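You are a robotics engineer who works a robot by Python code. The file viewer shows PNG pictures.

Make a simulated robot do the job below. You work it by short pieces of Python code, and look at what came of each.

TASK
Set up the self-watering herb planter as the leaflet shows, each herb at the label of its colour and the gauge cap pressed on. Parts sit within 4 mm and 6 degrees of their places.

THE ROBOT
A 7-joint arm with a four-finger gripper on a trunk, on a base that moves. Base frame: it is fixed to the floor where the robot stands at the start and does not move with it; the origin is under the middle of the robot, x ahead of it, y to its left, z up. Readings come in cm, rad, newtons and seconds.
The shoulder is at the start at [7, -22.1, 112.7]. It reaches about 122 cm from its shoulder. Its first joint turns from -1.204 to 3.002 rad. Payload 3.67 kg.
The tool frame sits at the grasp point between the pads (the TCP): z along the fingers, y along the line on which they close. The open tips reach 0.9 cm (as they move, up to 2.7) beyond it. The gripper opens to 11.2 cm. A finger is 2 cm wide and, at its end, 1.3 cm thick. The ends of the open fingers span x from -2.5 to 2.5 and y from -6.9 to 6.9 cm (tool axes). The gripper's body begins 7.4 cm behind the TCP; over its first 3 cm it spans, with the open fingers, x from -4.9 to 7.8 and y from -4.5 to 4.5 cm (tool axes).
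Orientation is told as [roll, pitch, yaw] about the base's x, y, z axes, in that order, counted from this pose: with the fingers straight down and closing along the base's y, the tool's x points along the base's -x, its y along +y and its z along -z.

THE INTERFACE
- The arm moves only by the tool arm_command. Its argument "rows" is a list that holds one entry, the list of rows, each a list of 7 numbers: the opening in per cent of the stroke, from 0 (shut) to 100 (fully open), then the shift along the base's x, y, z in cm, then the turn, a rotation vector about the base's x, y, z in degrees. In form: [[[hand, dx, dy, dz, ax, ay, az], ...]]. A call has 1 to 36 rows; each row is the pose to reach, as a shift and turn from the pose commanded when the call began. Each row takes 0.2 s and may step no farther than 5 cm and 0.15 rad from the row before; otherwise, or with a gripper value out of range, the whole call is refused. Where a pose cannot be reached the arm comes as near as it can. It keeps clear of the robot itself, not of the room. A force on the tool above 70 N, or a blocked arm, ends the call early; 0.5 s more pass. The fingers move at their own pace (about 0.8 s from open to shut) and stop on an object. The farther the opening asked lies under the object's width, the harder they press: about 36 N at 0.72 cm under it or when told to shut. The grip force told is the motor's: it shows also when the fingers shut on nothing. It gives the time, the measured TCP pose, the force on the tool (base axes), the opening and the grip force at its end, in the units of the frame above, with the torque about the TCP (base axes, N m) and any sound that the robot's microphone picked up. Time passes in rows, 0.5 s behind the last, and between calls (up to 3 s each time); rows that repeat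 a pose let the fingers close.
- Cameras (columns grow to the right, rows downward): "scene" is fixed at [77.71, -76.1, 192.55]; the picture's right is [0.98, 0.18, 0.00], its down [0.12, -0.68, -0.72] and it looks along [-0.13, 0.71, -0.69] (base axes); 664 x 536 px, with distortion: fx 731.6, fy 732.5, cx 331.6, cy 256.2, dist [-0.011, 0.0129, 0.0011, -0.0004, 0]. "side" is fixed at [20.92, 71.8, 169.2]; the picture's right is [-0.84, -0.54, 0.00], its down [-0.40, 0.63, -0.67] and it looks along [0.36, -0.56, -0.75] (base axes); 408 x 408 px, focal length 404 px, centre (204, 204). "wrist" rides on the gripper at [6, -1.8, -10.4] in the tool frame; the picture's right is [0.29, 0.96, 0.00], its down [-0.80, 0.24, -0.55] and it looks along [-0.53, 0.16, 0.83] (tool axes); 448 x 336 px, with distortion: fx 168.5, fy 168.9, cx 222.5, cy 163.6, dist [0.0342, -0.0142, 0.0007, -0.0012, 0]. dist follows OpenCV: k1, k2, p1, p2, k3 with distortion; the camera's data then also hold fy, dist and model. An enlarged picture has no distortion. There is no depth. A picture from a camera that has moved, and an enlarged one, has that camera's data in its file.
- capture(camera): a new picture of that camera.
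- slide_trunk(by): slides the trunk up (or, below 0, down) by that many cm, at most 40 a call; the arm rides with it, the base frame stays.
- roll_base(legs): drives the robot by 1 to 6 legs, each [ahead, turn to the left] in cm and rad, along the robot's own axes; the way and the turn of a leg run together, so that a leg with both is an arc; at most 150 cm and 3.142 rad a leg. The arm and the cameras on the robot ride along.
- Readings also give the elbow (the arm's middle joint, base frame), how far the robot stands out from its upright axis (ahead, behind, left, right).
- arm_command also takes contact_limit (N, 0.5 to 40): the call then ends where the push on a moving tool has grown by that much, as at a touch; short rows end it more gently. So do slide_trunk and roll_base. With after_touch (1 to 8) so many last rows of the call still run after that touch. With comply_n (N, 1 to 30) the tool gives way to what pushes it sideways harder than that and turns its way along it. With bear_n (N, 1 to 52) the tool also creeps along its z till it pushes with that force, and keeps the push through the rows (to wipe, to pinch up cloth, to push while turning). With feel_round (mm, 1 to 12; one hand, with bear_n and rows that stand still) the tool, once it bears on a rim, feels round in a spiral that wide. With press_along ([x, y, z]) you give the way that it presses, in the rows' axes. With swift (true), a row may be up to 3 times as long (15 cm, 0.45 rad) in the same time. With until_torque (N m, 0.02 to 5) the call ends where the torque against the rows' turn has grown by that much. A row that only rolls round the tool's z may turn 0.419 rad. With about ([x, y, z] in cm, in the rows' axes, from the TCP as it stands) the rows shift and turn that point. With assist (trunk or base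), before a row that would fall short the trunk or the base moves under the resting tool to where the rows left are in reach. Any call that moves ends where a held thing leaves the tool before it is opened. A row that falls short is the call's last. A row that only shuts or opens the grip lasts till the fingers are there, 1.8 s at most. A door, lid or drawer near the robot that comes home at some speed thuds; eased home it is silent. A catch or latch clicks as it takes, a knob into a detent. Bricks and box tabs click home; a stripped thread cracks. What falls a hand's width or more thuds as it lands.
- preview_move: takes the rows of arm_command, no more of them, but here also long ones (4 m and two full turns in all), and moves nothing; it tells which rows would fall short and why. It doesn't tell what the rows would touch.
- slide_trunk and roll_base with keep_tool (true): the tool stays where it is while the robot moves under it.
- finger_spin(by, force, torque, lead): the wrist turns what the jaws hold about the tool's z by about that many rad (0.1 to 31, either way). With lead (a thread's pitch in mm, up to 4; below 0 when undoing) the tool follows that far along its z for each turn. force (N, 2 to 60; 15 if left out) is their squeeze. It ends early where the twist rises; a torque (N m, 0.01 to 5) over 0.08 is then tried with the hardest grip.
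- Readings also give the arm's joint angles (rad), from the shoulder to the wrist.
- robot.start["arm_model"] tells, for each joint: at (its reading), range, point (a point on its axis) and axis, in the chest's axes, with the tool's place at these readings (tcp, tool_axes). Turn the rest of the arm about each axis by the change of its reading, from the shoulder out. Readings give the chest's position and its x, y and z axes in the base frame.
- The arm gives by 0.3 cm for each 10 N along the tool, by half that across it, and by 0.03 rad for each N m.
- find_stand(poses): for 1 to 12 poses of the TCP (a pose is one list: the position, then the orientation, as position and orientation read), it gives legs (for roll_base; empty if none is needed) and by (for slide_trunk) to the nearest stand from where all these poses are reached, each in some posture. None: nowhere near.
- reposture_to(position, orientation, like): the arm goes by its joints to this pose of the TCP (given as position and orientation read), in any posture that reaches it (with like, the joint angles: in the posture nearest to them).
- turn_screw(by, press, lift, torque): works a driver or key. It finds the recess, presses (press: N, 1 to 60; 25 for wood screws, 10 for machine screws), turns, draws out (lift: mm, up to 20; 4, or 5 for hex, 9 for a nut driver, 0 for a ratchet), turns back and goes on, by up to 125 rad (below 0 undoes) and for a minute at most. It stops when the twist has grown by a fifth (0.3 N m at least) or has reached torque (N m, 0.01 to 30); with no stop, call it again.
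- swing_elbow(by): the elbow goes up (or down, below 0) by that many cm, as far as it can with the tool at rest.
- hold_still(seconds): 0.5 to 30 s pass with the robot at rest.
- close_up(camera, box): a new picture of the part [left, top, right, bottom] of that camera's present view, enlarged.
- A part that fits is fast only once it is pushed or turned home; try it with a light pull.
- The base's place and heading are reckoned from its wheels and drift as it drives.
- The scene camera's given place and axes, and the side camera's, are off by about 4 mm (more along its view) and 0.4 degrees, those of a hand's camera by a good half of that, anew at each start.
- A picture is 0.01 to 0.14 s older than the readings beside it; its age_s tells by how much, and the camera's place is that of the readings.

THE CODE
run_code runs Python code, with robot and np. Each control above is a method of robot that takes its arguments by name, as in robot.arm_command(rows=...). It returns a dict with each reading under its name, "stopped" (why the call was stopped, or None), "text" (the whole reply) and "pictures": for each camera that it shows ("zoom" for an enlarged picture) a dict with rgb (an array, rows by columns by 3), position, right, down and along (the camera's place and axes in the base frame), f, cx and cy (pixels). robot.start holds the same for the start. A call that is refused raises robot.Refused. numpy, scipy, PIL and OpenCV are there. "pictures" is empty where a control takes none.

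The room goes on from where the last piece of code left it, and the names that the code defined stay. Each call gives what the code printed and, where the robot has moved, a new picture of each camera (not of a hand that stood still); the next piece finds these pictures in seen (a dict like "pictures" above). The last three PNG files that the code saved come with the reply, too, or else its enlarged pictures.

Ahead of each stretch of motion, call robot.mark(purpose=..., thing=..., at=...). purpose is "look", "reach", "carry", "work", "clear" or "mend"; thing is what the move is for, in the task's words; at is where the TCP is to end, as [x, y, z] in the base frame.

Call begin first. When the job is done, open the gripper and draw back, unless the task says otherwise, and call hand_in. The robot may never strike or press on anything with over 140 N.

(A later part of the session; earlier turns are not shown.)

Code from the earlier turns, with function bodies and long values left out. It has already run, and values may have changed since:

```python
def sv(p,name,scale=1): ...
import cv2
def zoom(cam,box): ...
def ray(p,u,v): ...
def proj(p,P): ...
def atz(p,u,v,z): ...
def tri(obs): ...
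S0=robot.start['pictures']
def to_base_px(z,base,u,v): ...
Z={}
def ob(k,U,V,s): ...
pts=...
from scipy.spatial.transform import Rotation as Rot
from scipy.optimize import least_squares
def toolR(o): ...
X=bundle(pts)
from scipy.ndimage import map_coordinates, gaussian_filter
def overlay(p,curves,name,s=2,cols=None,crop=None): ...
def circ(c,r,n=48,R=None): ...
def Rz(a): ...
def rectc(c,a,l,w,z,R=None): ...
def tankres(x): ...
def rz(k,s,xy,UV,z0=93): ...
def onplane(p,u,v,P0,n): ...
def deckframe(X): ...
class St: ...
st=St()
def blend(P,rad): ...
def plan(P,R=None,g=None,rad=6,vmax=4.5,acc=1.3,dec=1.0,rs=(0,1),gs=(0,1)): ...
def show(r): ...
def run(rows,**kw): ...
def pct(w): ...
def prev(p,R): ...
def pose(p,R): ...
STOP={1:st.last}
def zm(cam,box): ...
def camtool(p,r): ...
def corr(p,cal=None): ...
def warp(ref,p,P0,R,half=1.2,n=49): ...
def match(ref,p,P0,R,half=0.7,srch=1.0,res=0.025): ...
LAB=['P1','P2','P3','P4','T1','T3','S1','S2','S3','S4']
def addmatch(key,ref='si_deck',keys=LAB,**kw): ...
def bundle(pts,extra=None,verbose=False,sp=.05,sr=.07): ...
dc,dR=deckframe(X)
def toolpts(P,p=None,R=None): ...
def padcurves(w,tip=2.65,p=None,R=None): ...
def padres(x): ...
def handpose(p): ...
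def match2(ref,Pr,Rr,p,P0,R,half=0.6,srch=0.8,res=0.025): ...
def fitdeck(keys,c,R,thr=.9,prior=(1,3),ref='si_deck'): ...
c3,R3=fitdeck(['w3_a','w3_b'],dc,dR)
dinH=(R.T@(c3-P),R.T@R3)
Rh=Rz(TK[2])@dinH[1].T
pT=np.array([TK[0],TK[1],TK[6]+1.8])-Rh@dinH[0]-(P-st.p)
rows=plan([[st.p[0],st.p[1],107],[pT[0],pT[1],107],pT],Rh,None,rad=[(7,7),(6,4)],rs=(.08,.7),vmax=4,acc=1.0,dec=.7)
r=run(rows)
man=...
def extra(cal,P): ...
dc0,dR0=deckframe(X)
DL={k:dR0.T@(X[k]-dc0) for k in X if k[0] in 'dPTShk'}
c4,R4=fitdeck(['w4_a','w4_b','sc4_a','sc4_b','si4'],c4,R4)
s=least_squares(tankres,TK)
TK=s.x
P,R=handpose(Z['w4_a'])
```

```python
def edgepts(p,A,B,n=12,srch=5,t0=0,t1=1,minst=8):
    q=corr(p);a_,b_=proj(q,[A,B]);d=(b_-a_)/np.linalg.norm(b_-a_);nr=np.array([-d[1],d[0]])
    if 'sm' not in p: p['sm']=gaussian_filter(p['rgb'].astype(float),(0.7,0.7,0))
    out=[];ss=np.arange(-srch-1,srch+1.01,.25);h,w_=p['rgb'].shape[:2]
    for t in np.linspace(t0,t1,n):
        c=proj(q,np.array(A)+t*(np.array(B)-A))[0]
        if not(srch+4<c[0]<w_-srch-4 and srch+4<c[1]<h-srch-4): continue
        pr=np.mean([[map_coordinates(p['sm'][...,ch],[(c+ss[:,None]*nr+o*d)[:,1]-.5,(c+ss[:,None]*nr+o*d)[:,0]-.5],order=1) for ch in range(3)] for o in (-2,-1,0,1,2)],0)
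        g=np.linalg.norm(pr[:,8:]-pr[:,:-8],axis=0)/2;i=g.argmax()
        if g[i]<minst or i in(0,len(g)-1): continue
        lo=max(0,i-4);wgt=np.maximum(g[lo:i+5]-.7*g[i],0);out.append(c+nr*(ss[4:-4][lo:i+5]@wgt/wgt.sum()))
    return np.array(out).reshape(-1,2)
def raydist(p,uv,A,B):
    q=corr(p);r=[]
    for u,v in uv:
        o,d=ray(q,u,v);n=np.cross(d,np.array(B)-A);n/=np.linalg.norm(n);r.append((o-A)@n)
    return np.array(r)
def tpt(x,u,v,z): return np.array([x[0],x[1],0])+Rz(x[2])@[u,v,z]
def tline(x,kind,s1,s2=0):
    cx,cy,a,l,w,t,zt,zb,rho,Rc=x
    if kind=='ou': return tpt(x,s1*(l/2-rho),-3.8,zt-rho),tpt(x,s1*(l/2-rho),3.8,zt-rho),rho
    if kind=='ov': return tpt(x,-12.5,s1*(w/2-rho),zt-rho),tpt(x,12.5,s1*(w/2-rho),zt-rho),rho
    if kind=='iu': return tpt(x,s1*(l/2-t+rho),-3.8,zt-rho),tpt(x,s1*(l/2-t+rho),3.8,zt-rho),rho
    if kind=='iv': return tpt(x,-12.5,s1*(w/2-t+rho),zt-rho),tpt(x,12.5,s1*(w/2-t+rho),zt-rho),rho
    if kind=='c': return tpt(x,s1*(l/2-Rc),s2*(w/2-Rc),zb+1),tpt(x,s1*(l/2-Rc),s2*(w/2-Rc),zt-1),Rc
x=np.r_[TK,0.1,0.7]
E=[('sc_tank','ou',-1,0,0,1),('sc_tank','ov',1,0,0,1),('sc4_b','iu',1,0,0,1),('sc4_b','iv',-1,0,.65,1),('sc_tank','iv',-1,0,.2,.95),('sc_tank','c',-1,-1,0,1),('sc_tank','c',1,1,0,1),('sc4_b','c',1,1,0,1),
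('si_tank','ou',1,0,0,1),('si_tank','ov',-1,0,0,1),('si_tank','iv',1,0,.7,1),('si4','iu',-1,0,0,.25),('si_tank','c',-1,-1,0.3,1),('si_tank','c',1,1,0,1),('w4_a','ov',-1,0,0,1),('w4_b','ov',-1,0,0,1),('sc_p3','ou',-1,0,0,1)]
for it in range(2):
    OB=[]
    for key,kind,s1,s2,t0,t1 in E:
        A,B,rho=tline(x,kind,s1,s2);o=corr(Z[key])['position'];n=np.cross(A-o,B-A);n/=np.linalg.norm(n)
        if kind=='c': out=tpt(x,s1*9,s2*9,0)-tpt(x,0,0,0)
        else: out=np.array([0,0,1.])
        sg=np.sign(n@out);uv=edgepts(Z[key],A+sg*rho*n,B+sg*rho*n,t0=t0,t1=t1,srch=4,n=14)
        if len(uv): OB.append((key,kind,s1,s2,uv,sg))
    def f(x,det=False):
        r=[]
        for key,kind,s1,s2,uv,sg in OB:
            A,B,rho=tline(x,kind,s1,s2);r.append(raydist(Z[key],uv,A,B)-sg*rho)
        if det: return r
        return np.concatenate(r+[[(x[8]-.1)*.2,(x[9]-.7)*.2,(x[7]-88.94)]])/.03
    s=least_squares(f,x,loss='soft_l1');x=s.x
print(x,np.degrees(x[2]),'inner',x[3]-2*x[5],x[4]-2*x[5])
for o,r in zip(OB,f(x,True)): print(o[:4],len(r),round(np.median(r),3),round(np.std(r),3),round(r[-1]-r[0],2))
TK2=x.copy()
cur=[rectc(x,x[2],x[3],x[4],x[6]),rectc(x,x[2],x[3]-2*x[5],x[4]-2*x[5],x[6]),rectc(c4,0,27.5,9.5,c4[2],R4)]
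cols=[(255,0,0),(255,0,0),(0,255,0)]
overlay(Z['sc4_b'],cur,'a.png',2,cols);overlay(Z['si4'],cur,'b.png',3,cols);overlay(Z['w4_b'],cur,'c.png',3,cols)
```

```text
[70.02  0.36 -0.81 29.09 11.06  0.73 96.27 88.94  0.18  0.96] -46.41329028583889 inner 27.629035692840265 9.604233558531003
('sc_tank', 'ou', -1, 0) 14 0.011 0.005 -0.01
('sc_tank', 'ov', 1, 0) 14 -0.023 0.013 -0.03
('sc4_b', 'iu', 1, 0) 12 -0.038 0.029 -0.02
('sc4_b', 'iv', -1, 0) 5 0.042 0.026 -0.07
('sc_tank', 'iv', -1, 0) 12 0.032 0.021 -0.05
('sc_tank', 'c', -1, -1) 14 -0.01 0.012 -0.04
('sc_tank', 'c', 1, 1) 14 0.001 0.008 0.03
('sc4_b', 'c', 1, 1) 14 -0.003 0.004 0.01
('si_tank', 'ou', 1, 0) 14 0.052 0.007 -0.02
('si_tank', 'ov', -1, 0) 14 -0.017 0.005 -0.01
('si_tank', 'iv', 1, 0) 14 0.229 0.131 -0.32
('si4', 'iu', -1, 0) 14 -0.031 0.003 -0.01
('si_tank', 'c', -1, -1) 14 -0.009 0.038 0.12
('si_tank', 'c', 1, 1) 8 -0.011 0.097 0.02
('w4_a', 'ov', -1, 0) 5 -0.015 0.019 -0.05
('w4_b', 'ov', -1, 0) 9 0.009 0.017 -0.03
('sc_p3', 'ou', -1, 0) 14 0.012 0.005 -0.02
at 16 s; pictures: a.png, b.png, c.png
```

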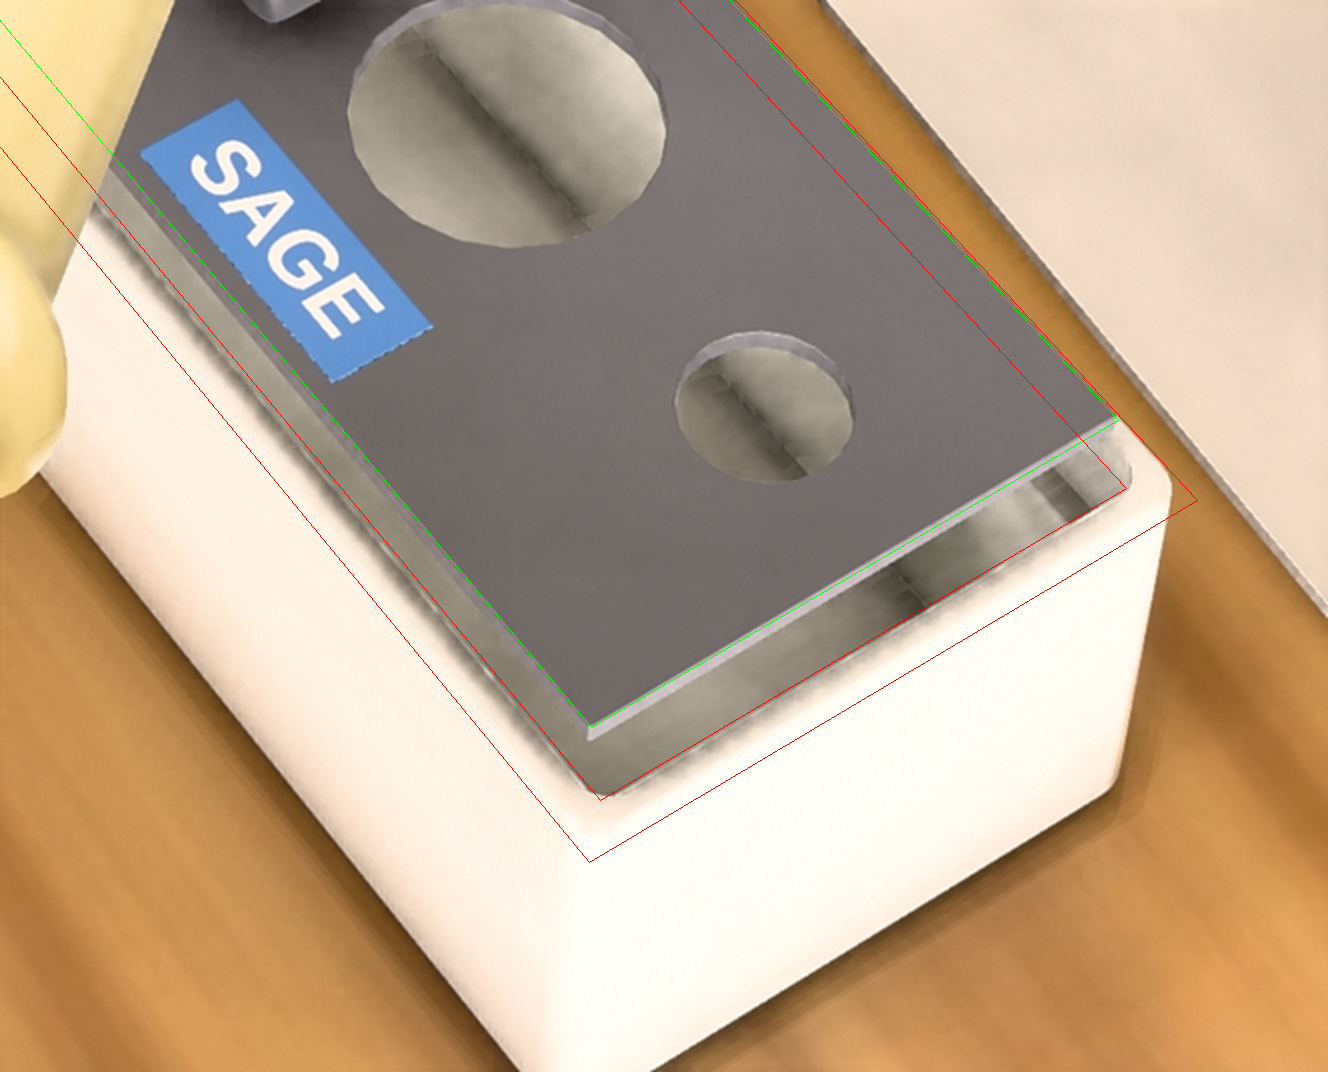

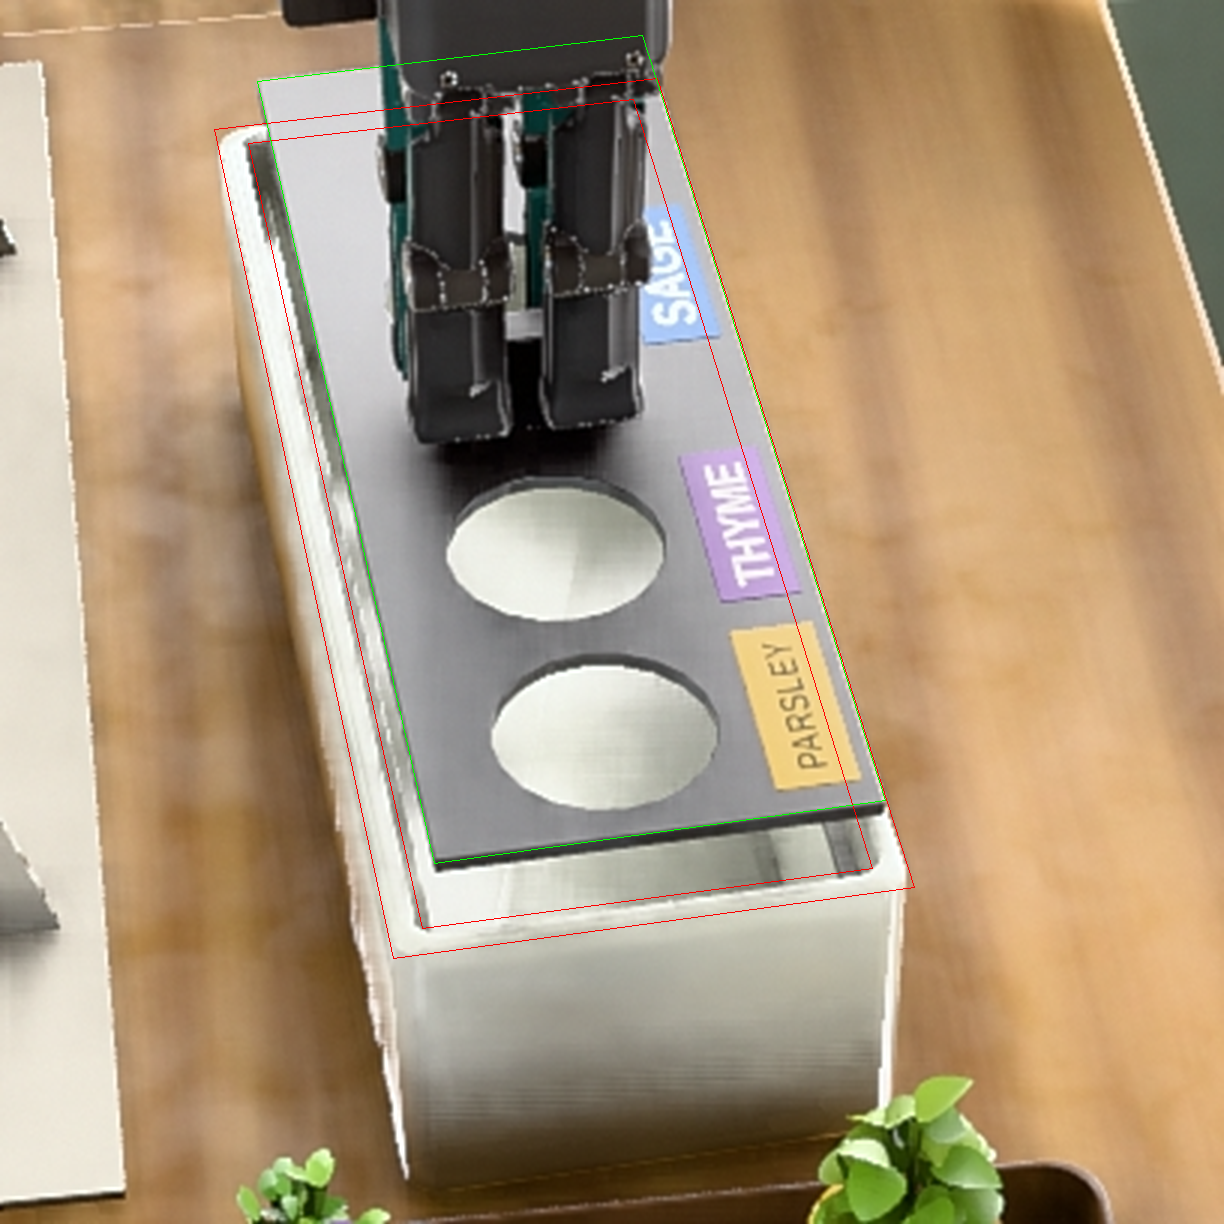

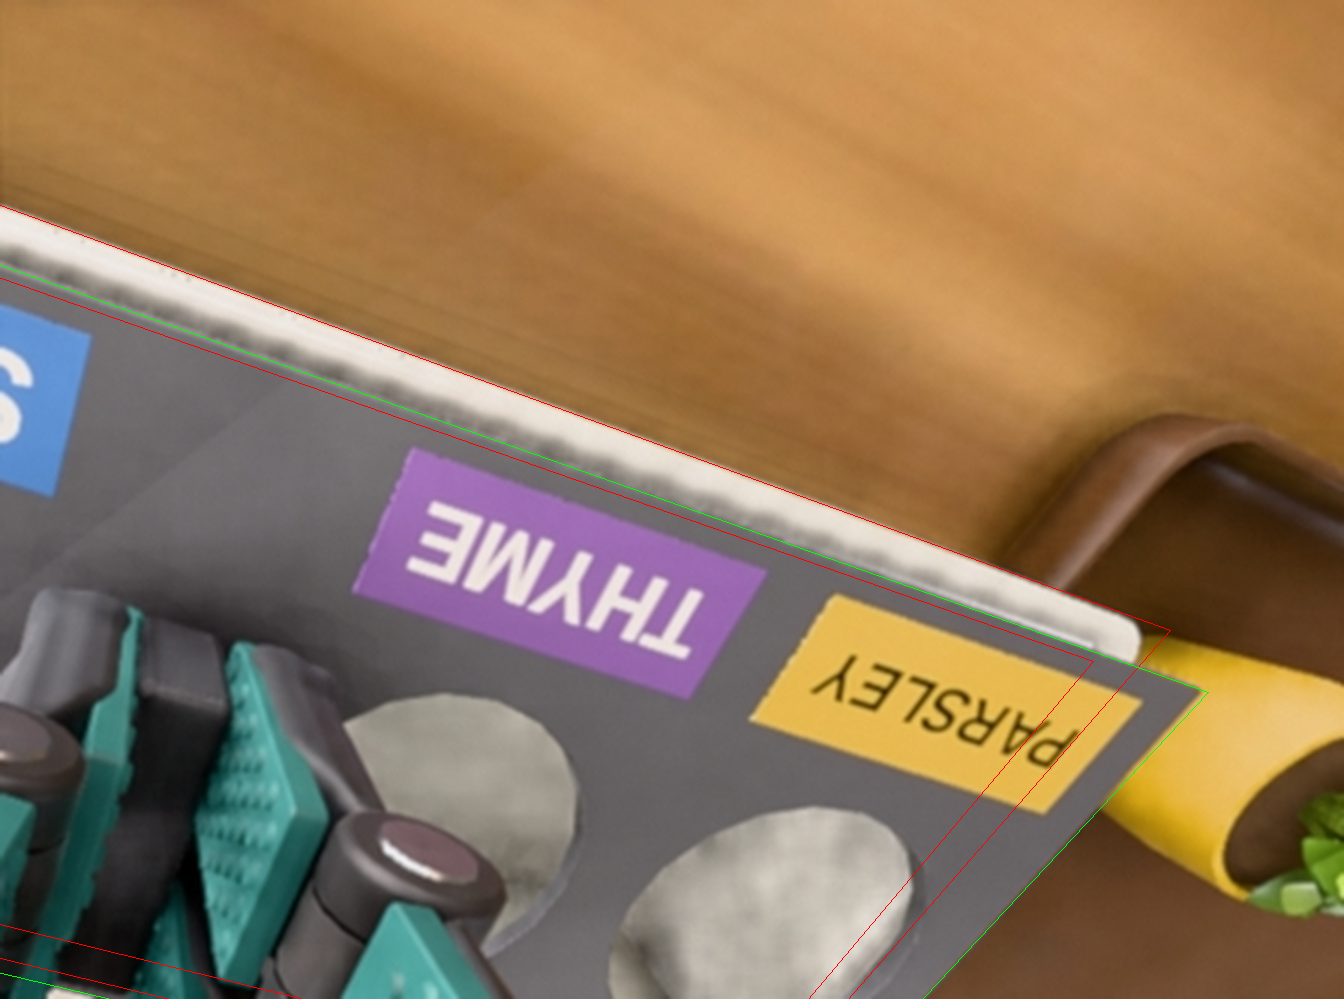

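```python
DL['dA']=np.array([-13.75,-4.75,0]);DL['dB']=np.array([-13.75,4.75,0]);DL['dC']=np.array([13.75,4.75,0]);DL['dD']=np.array([13.75,-4.75,0])
O=[('dA',)+ob('sc4_a',213,365,2),('dA',)+ob('si4',884,803,3),('dB',)+ob('si4',434,858,3),('dC',)+ob('sc4_b',1115,415,2),('dC',)+ob('si4',258,80,3),('dD',)+ob('sc4_b',590,726,2),('dA',)+ob('w4_b',1206,691,3),
('P1',)+ob('si4',861,779,3),('P2',)+ob('si4',775,790,3),('P3',)+ob('si4',731,631,3),('P4',)+ob('si4',812,621,3),('T1',)+ob('si4',802,593,3),('T3',)+ob('si4',679,456,3),('S1',)+ob('si4',720,337,3)]
for k in LAB:
    for p,u,v in pts.get('4'+k,[]): O.append((k,p,u,v))
def f(x):
    Rn=Rot.from_rotvec(x[3:]).as_matrix()@R4
    return np.concatenate([proj(corr(p),c4+x[:3]+Rn@DL[k])[0]-[u,v] for k,p,u,v in O])
s=least_squares(f,np.zeros(6),loss='soft_l1');c4=c4+s.x[:3];R4=Rot.from_rotvec(s.x[3:]).as_matrix()@R4
print(c4,Rot.from_matrix(R4).as_euler('xyz',degrees=True),np.abs(s.fun).max())
d=np.array([TK2[0]-c4[0],TK2[1]-c4[1],0]);print('shift',d,Rz(TK2[2]).T@d)
dRr=Rz(TK2[2])@R4.T;print(np.degrees(Rot.from_matrix(dRr).as_rotvec()))
zl=94.65+.3   # deck top when seated
drop=c4[2]-zl
rv=np.degrees(Rot.from_matrix(dRr).as_rotvec())
rows=[[st.g,d[0],d[1],-z,*rv] for z in (0.4,0.9,1.4,1.9,2.4,drop-.45,drop-.15,drop+.1,drop+.35)]
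rows=[[float(x) for x in r_] for r_ in rows]
p0=st.p.copy()
robot.mark(purpose='carry',thing='planter deck',at=[float(x) for x in st.p+d-[0,0,drop]])
r=run(rows,contact_limit=4);st.n+=1;STOP[st.n]=r
if r['stopped']: st.R=dRr@st.R
print('went down',p0[2]-r['position'][2],'expected',drop)
Z['sc5_b']=zm('scene',[345,355,465,455]);Z['si5']=zm('side',[150,105,250,205]);Z['w5_a']=zm('wrist',[10,0,230,165]);Z['w5_b']=zm('wrist',[200,10,420,175])
sv(Z['sc5_b'],'a.png',1.5);sv(Z['si5'],'b.png',2)
```

```text
[69.8   0.19 98.18] [  0.49  -0.17 -46.46] 2.1777532938037893
shift [0.22 0.17 0.  ] [0.03 0.28 0.  ]
[-0.21  0.47  0.05]
t 18.3 pos [70.43, 0.83, 98.66] cmd [70.43  0.83 98.66] ori [ 0.34  0.   43.6 ] F [0.0, -0.3, -1.4] T [0.04, 0.0, 0.0] w 1.19 gf 27.6 stop stopped in row 9: the force on the tool changed by as much as was asked; the commanded pose now lies on the row's line, as far along as the tool got
   joint angles: [2.246, 1.356, 1.0, 2.152, 1.738, 1.573, -2.496] | elbow: [59.02, -45.83, 120.05] | joints allow a turn about the tool's z of: [5.411, -0.524] | chest position: [0.01, -0.11, 112.68] | stopped in row 9: the force on the tool changed by as much as was asked; the commanded pose now lies on the row's line, as far along as the tool got
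went down 2.91623265964418 expected 3.2305810250850584
at 18 s; pictures: scene, wrist, side, a.png, b.png
```

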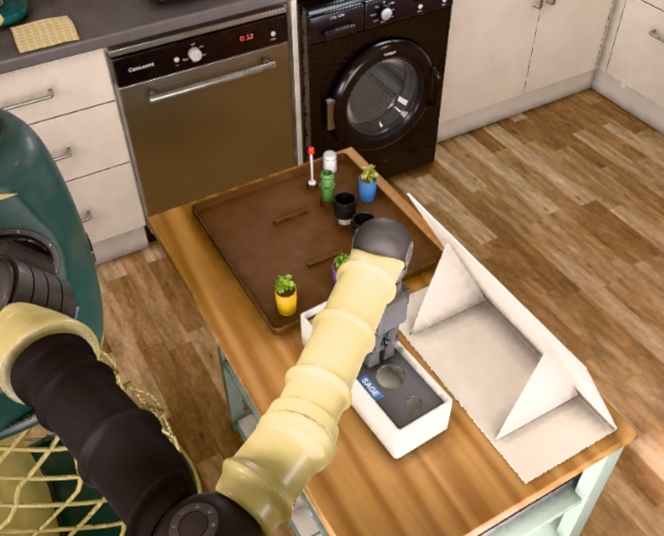

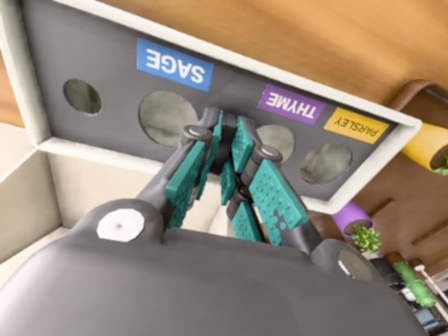

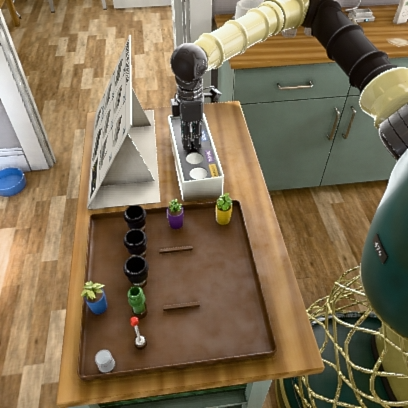

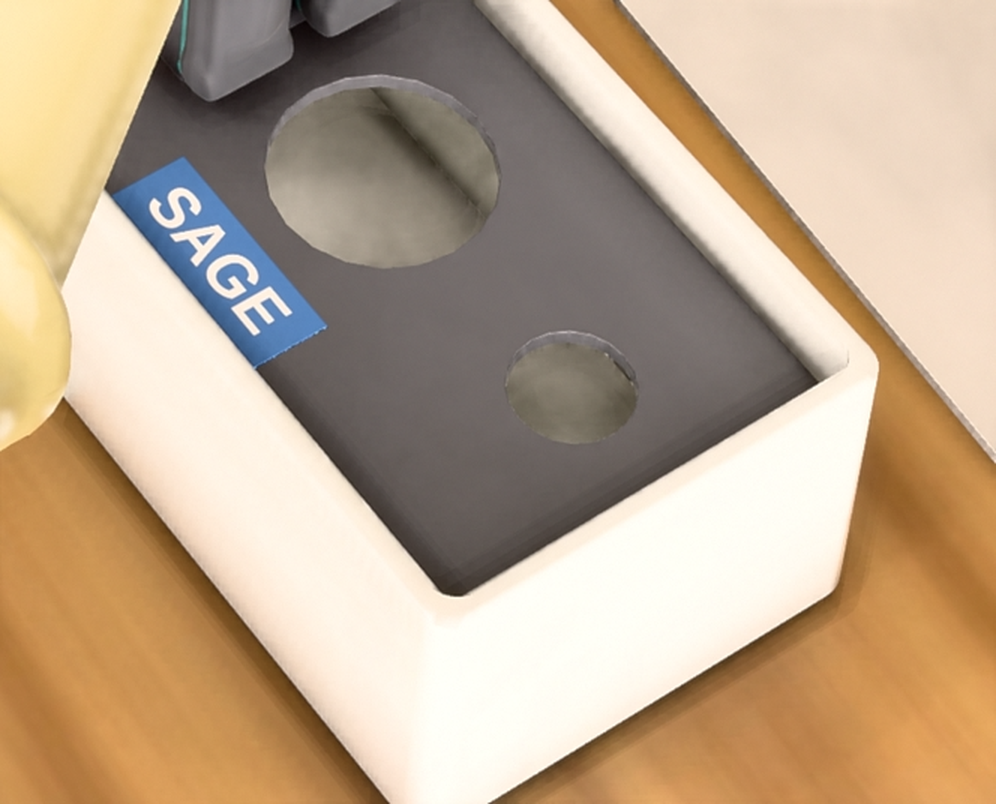

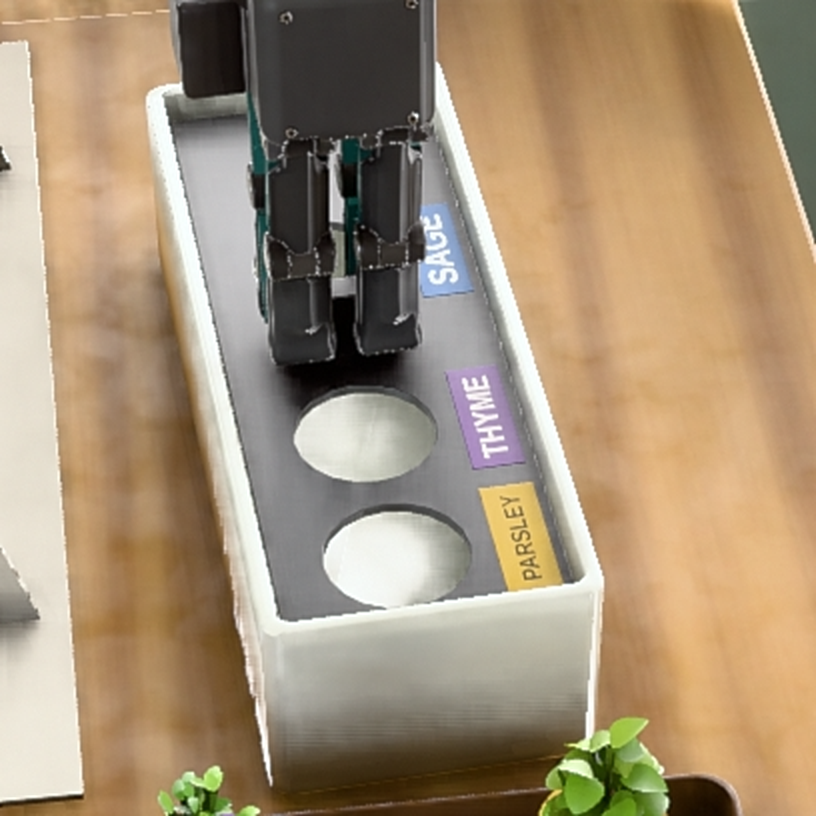

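```python
c5,R5=fitdeck(['w5_a','w5_b'],c4+d-[0,0,2.95],Rz(TK2[2]))
P,R=handpose(Z['w5_a']);print('hand',P,Rot.from_matrix(R).as_euler('xyz',degrees=True))
AM=robot.start['arm_model']
def fk(q,chz=112.7,hd=0.651):
    T=np.eye(4);pts_=[];axs=[]
    for i in range(7):
        p=np.array(AM['point'][i]);ax=np.array(AM['axis'][i]);ax=ax/np.linalg.norm(ax)
        pts_.append(T[:3,:3]@p+T[:3,3]);axs.append(T[:3,:3]@ax)
        Ri=Rot.from_rotvec(ax*(q[i]-AM['at'][i])).as_matrix();Ti=np.eye(4);Ti[:3,:3]=Ri;Ti[:3,3]=p-Ri@p;T=T@Ti
    B=Rz(hd);o=np.array([0,0,chz])
    return B@(T[:3,:3]@AM['tcp']+T[:3,3])+o,B@T[:3,:3],np.array(pts_)@B.T+o,np.array(axs)@B.T
def ikstep(q,p,R,chz=112.7):
    q=np.array(q,float)
    for it in range(8):
        t,Rt,P,A=fk(q,chz);e=np.r_[(p-t)/100,Rot.from_matrix(R@Rt.T).as_rotvec()]
        J=np.vstack([np.cross(A,(t-P)/100).T,A.T]);q+=np.linalg.pinv(J)@e
    return q
def sim(q,rows,p0,R0,chz=112.7):
    out=[]
    for r_ in rows:
        q=ikstep(q,p0+np.array(r_[1:4]),Rot.from_rotvec(np.radians(r_[4:])).as_matrix()@R0,chz);out.append(q)
    return out
for a_,b_ in ((1,2),(3,4)):
    qa=STOP[a_]['joint angles'];qb=STOP[b_]['joint angles'];ta,Ra,_,_=fk(qa);tb,Rb,Pb,_=fk(qb)
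    rv=np.degrees(Rot.from_matrix(Rb@Ra.T).as_rotvec())
    qs=sim(qa,[[0,*((tb-ta)*f_),*(rv*f_)] for f_ in np.linspace(0,1,20)],ta,Ra)
    print(qs[-1],qb,fk(qs[-1])[2][3],Pb[3],tb,STOP[b_]['position'])
LF=[tri([(corr(p),u,v) for p,u,v in o])[0] for o in ([(S0['scene'],408,194),(S0['side'],130.5,124.5)],[(S0['scene'],585,366),(S0['side'],129.6,35)])];print(LF)
for k in ('cup1','cup2','cup3','tube','float','capring','blue','purple','yellow'): print(k,X[k])
Z['si5_h']=zm('side',[150,20,250,160]);Z['sc5_h']=zm('scene',[320,200,460,370]);sv(Z['si5_h'],'a.png',2);sv(Z['sc5_h'],'b.png',1.5)
```

```text
8 rms 0.2997048342620368 [70.02  0.41 95.23] [ -0.36  -0.01 -46.52]
hand [70.5   0.84 98.41] [ 0.33  0.08 43.57]
[ 2.14  0.52  1.14  2.19  1.82  1.21 -1.65] [2.122, 0.531, 1.166, 2.194, 1.81, 1.227, -1.648] [ 64.88  -7.47 136.7 ] [ 65.32  -7.55 135.86] [44.69 33.5  98.74] [44.69, 33.52, 98.62]
[ 2.33  1.35  0.97  2.15  1.77  1.6  -2.49] [2.279, 1.356, 1.03, 2.15, 1.768, 1.618, -2.492] [ 58.75 -46.02 121.1 ] [ 58.88 -46.02 120.48] [ 70.17   0.81 101.61] [70.3, 0.6, 101.62]
[array([ 72.59,  20.62, 114.85]), array([ 99.36, -11.15, 115.16])]
cup1 [58.57 40.01 95.94]
cup2 [63.4  34.28 95.96]
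cup3 [68.23 28.56 95.95]
tube [53.73 45.74 97.67]
float [49.22 51.07 99.72]
capring [52.   58.17 92.53]
blue [61.91 49.64 94.32]
purple [61.25 21.78 94.29]
yellow [51.99 14.01 94.33]
at 18 s; pictures: a.png, b.png
```

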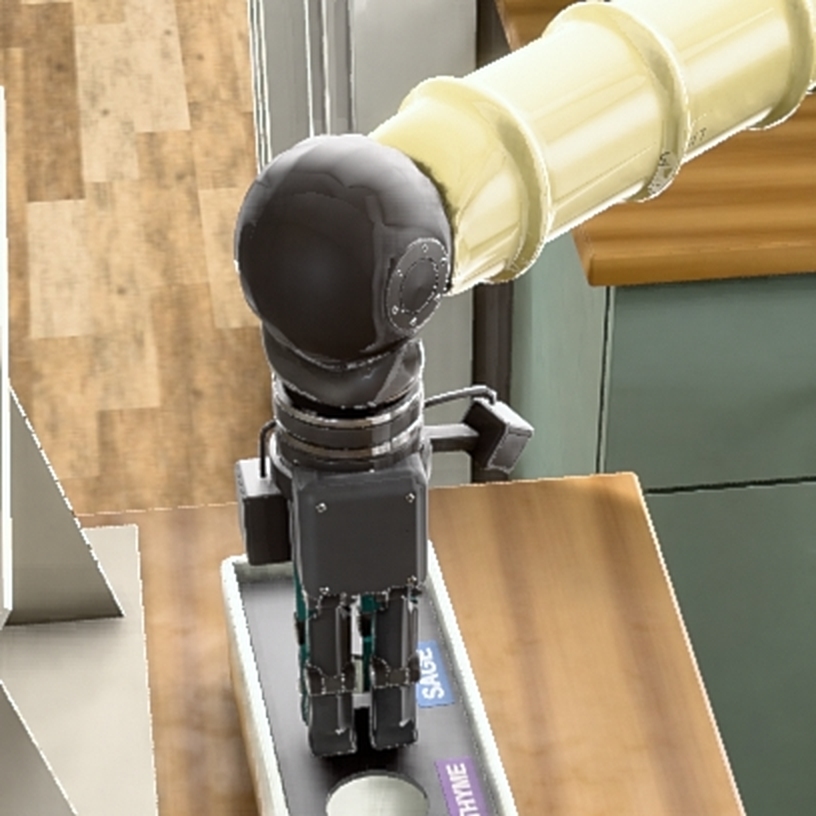

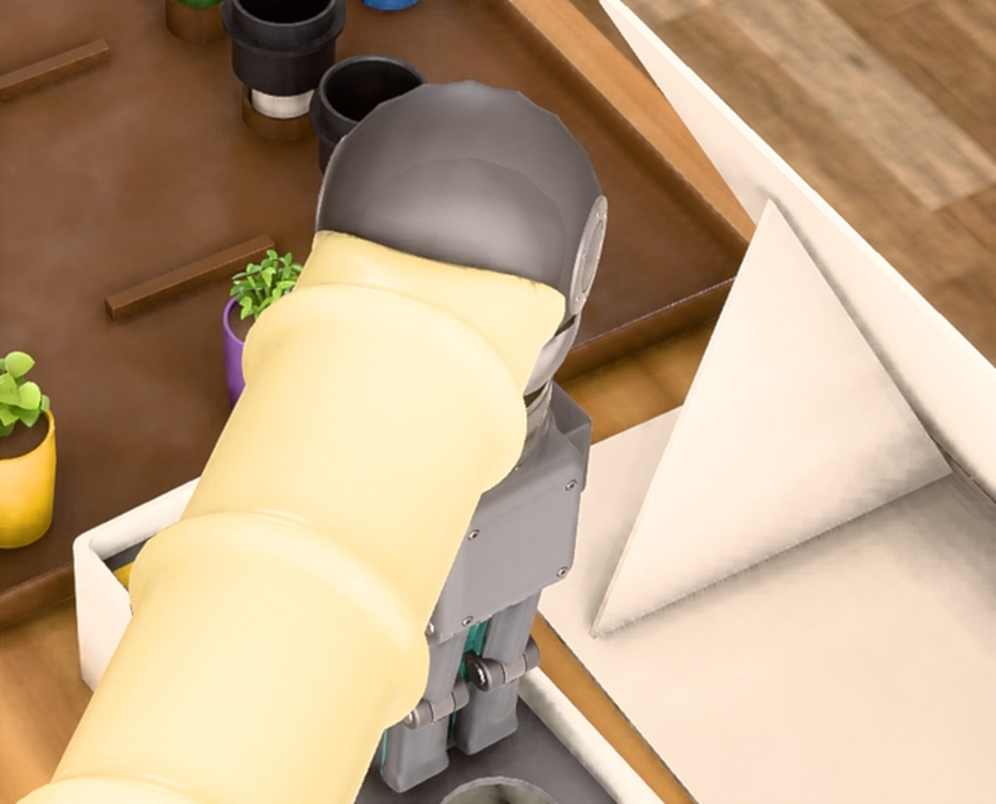

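```python
aT=TK2[2];uT=Rz(aT)[:,0];vT=Rz(aT)[:,1]
ul=(LF[1]-LF[0]);ul[2]=0;ul/=np.linalg.norm(ul);vl=np.array([-ul[1],ul[0],0])
LP=np.array([LF[0]*(1-s_)+LF[1]*s_+t_*(vl*14.5+[0,0,-26]) for s_ in np.linspace(0,1,43) for t_ in np.linspace(0,1,16)])
def segd(A,B):
    d=B-A;t=np.clip((LP-A)@d/(d@d),0,1);return np.linalg.norm(LP-(A+t[:,None]*d),axis=1).min()
def clear(q,chz):
    t,R,P,A=fk(q,chz);T=R@np.diag([-1,1,-1.])
    body=min(segd(t+T@[x_,y_,-7.4],t+T@[x_,y_,-15]) for x_,y_ in((-5.3,2),(-5.3,-2),(3.3,4.5),(3.3,-4.5),(-3.3,4.5),(-3.3,-4.5),(9,-3),(9,0)))
    return np.array([segd(P[1],P[3])-7,segd(P[3],P[5])-5,segd(P[5],t+[0,0,14])-4.3,body])
def simpath(q,W,R,chz):
    p0,R0,_,_=fk(q,chz);Q=blend([p0]+W,5);s_=np.r_[0,np.cumsum(np.linalg.norm(np.diff(Q,axis=0),axis=1))]
    rv=np.degrees(Rot.from_matrix(R@R0.T).as_rotvec())
    rows=[[0,*(np.array([np.interp(f_*s_[-1],s_,Q[:,i]) for i in range(3)])-p0),*(rv*min(1,f_*1.2))] for f_ in np.linspace(0,1,25)]
    qs=sim(q,rows,p0,R0,chz);return qs[-1],np.min([clear(x,chz) for x in qs],0),np.min([np.minimum(x-np.array(AM['range'])[:,0],np.array(AM['range'])[:,1]-x) for x in qs],0)
RC=Rz(aT)
hole={k:np.array([TK2[0],TK2[1],95.0])+Rz(aT)@[DL[k][0],0.6,0] for k in('h1','h2','h3','h4')}
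for up in (0,12,20):
    chz=112.7+up;q=np.array(st.last['joint angles']);print('trunk +',up)
    for k,h in (('cup3','h3'),('cup2','h2'),('cup1','h1'),('tube','h4'),('capring','h4'),('blue','h3'),('yellow','h1')):
        p0=fk(q,chz)[0];via=[np.array([60,19,107.])] if k!='yellow' else []
        q,c,m=simpath(q,[np.array([p0[0],p0[1],max(107,p0[2]+.1)])]+via+[np.r_[X[k][:2],107],X[k]+[0,0,1.7]],RC,chz);e=fk(q,chz)[2][3]
        q,c2,m2=simpath(q,[np.r_[X[k][:2],107]]+via+[np.r_[hole[h][:2],107],hole[h]+[0,0,3]],RC,chz)
        print(' ',k,np.minimum(c,c2),'elbow',e,fk(q,chz)[2][3],'jointmargin',np.minimum(m,m2).min().round(2),np.minimum(m,m2).argmin()+1)
```

```text
trunk + 0
  cup3 [27.03  3.25  4.59  3.1 ] elbow [ 66.92 -17.8  132.71] [ 57.48 -47.85 119.53] jointmargin 0.34 6
  cup2 [24.91  7.22  8.75  6.15] elbow [ 66.41 -11.55 134.25] [ 60.1  -43.4  123.91] jointmargin 0.31 4
  cup1 [23.19 10.6   9.18  6.56] elbow [ 65.16  -5.05 135.4 ] [ 61.87 -39.21 127.23] jointmargin 0.26 4
  tube [22.69  9.69  8.55  6.25] elbow [ 62.89   1.03 136.82] [ 55.97 -49.81 117.41] jointmargin 0.26 4
  capring [16.1   9.69  8.57  6.33] elbow [ 59.27  13.31 132.25] [ 55.95 -49.81 117.54] jointmargin 0.29 6
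  blue [18.36  9.69  8.56  6.19] elbow [ 63.68   3.93 133.2 ] [ 57.39 -47.82 120.19] jointmargin 0.3 6
  yellow [36.42 10.07  9.85  9.46] elbow [ 63.83 -30.12 133.35] [ 61.64 -39.06 128.14] jointmargin 0.11 4
trunk + 12
  cup3 [28.1   3.76  4.59  3.1 ] elbow [ 69.18 -15.76 138.57] [ 58.37 -47.2  129.49] jointmargin 0.31 4
  cup2 [26.07  7.9   8.75  6.15] elbow [ 68.79  -9.31 139.53] [ 61.75 -42.01 133.02] jointmargin 0.3 4
  cup1 [24.42 10.6   9.18  6.56] elbow [ 67.61  -2.68 140.12] [ 64.05 -37.22 135.55] jointmargin 0.25 4
  tube [24.05  9.69  8.55  6.25] elbow [ 65.49   3.41 141.21] [ 56.47 -49.47 127.8 ] jointmargin 0.25 4
  capring [17.76  9.69  8.57  6.33] elbow [ 61.06  15.2  136.09] [ 56.48 -49.44 127.99] jointmargin 0.32 4
  blue [20.35  9.69  8.56  6.19] elbow [ 65.6    5.87 137.87] [ 58.4  -47.01 130.39] jointmargin 0.32 4
  yellow [35.27 10.07  9.85  9.46] elbow [ 67.2  -26.24 139.77] [ 63.97 -36.79 136.76] jointmargin 0.11 4
trunk + 20
  cup3 [29.07  4.04  4.59  3.1 ] elbow [ 70.3  -14.21 141.8 ] [ 59.79 -45.58 136.58] jointmargin 0.31 4
  cup2 [27.03  8.32  8.75  6.15] elbow [ 69.92  -7.8  142.27] [ 63.32 -40.05 139.05] jointmargin 0.3 4
  cup1 [25.32 10.6   9.18  6.56] elbow [ 68.74  -1.25 142.42] [ 65.7  -35.07 140.7 ] jointmargin 0.26 4
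  tube [24.91  9.69  8.55  6.25] elbow [ 66.7    4.78 143.23] [ 57.83 -48.02 135.49] jointmargin 0.26 4
  capring [18.85  9.69  8.57  6.33] elbow [ 61.62  16.16 137.84] [ 57.88 -47.95 135.75] jointmargin 0.32 4
  blue [21.66  9.69  8.56  6.19] elbow [ 66.35   7.05 140.17] [ 59.97 -45.21 137.66] jointmargin 0.32 4
  yellow [34.75 10.07  9.85  9.46] elbow [ 69.08 -23.65 142.81] [ 65.75 -34.44 141.99] jointmargin 0.12 4
at 18 s; pictures: none, as the robot has not moved
```

```python
def check(rows):
    q=np.array(st.last['joint angles']);p0,R0,_,_=fk(q);qs=sim(q,rows,p0,R0)
    print(len(rows),'rows; leaflet clearance',np.min([clear(x,112.7) for x in qs],0),'|',robot.preview_move(rows=[rows])['text'])
def chain(*segs):
    # segs: functions that give rows from the running state; joined into one call
    p0,R0,g0=st.p.copy(),st.R.copy(),st.g;out=[]
    for sg in segs:
        rows=sg()
        for r_ in rows:
            p=st.p+np.array(r_[1:4]);R=Rot.from_rotvec(np.radians(r_[4:])).as_matrix()@st.R
            out.append([float(r_[0])]+[float(x) for x in p-p0]+[float(x) for x in np.degrees(Rot.from_matrix(R@R0.T).as_rotvec())])
        st.p,st.R,st.g=p,R,r_[0]
    st.p,st.R,st.g=p0,R0,g0
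    return out
def mark(pu,th,at): robot.mark(purpose=pu,thing=th,at=[float(x) for x in at])
def stop(r): st.n+=1;STOP[st.n]=r
st.p=np.array([70.39,0.78,98.66])
OFF=np.array([0.15,0.0,-0.2])
mark('clear','planter deck',st.p-[0,0,.2])
r=run([[st.g,0,0,-.2,0,0,0],[pct(2.2),0,0,-.2,0,0,0],[pct(3.2),0,0,-.2,0,0,0]])
pre=X['cup3']+[0,0,5.0]-OFF
rows=plan([[st.p[0],st.p[1],107],[59,19,107],[pre[0],pre[1],106],pre],RC,pct(6.4),rad=[(5,5),8,(5,3.5)],rs=(.1,.8),gs=(.1,.6))
check(rows)
mark('reach','wick cup',X['cup3']+[0,0,1.87]-OFF)
r=run(rows);stop(r)
Z['w6_a']=zm('wrist',[140,70,320,205]);Z['w6_b']=zm('wrist',[130,0,350,165])
Z['sc6']=zm('scene',[280,285,480,465]);Z['si6']=zm('side',[150,105,250,205])
P,R=handpose(Z['w6_a']);print('hand',P,Rot.from_matrix(R).as_euler('xyz',degrees=True),'off',P-st.p)
cur=[circ(X[k],r_) for k in('cup1','cup2','cup3') for r_ in (2.33,2.07)]
overlay(Z['w6_a'],cur,'a.png',3);overlay(Z['w6_b'],cur,'b.png',2);sv(Z['si6'],'c.png',2)
```

```text
t 19.4 pos [70.48, 0.99, 98.35] cmd [70.39  0.78 98.46] ori [ 0.4   0.   43.54] F [-0.2, -0.1, -0.1] T [0.0, 0.01, -0.02] w 3.19 gf 0.1 stop None
   mean force: [-0.09, 0.37, -0.12] | joint angles: [2.244, 1.356, 0.997, 2.152, 1.735, 1.567, -2.498] | elbow: [59.19, -45.98, 119.92] | joints allow a turn about the tool's z of: [5.411, -0.524] | chest position: [0.02, -0.11, 112.69]
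18 rows; leaflet clearance [28.29  6.05  5.04  3.5 ] | every row is in reach
t 23.5 pos [68.21, 28.83, 101.03] cmd [ 68.08  28.56 101.15] ori [ -0.17   0.17 -46.24] F [-0.3, -0.1, 0.5] T [0.01, -0.03, -0.03] w 6.37 gf 0.1 stop None
   joint angles: [2.168, 0.733, 0.993, 1.864, 1.957, 1.316, -0.73] | elbow: [66.11, -18.16, 134.44] | joints allow a turn about the tool's z of: [4.363, -2.269] | chest position: [0.02, -0.03, 112.96]
hand [ 68.21  28.53 100.8 ] [ -0.25   0.25 -46.27] off [ 0.12 -0.04 -0.35]
at 24 s; pictures: scene, wrist, side, a.png, b.png, c.png
```

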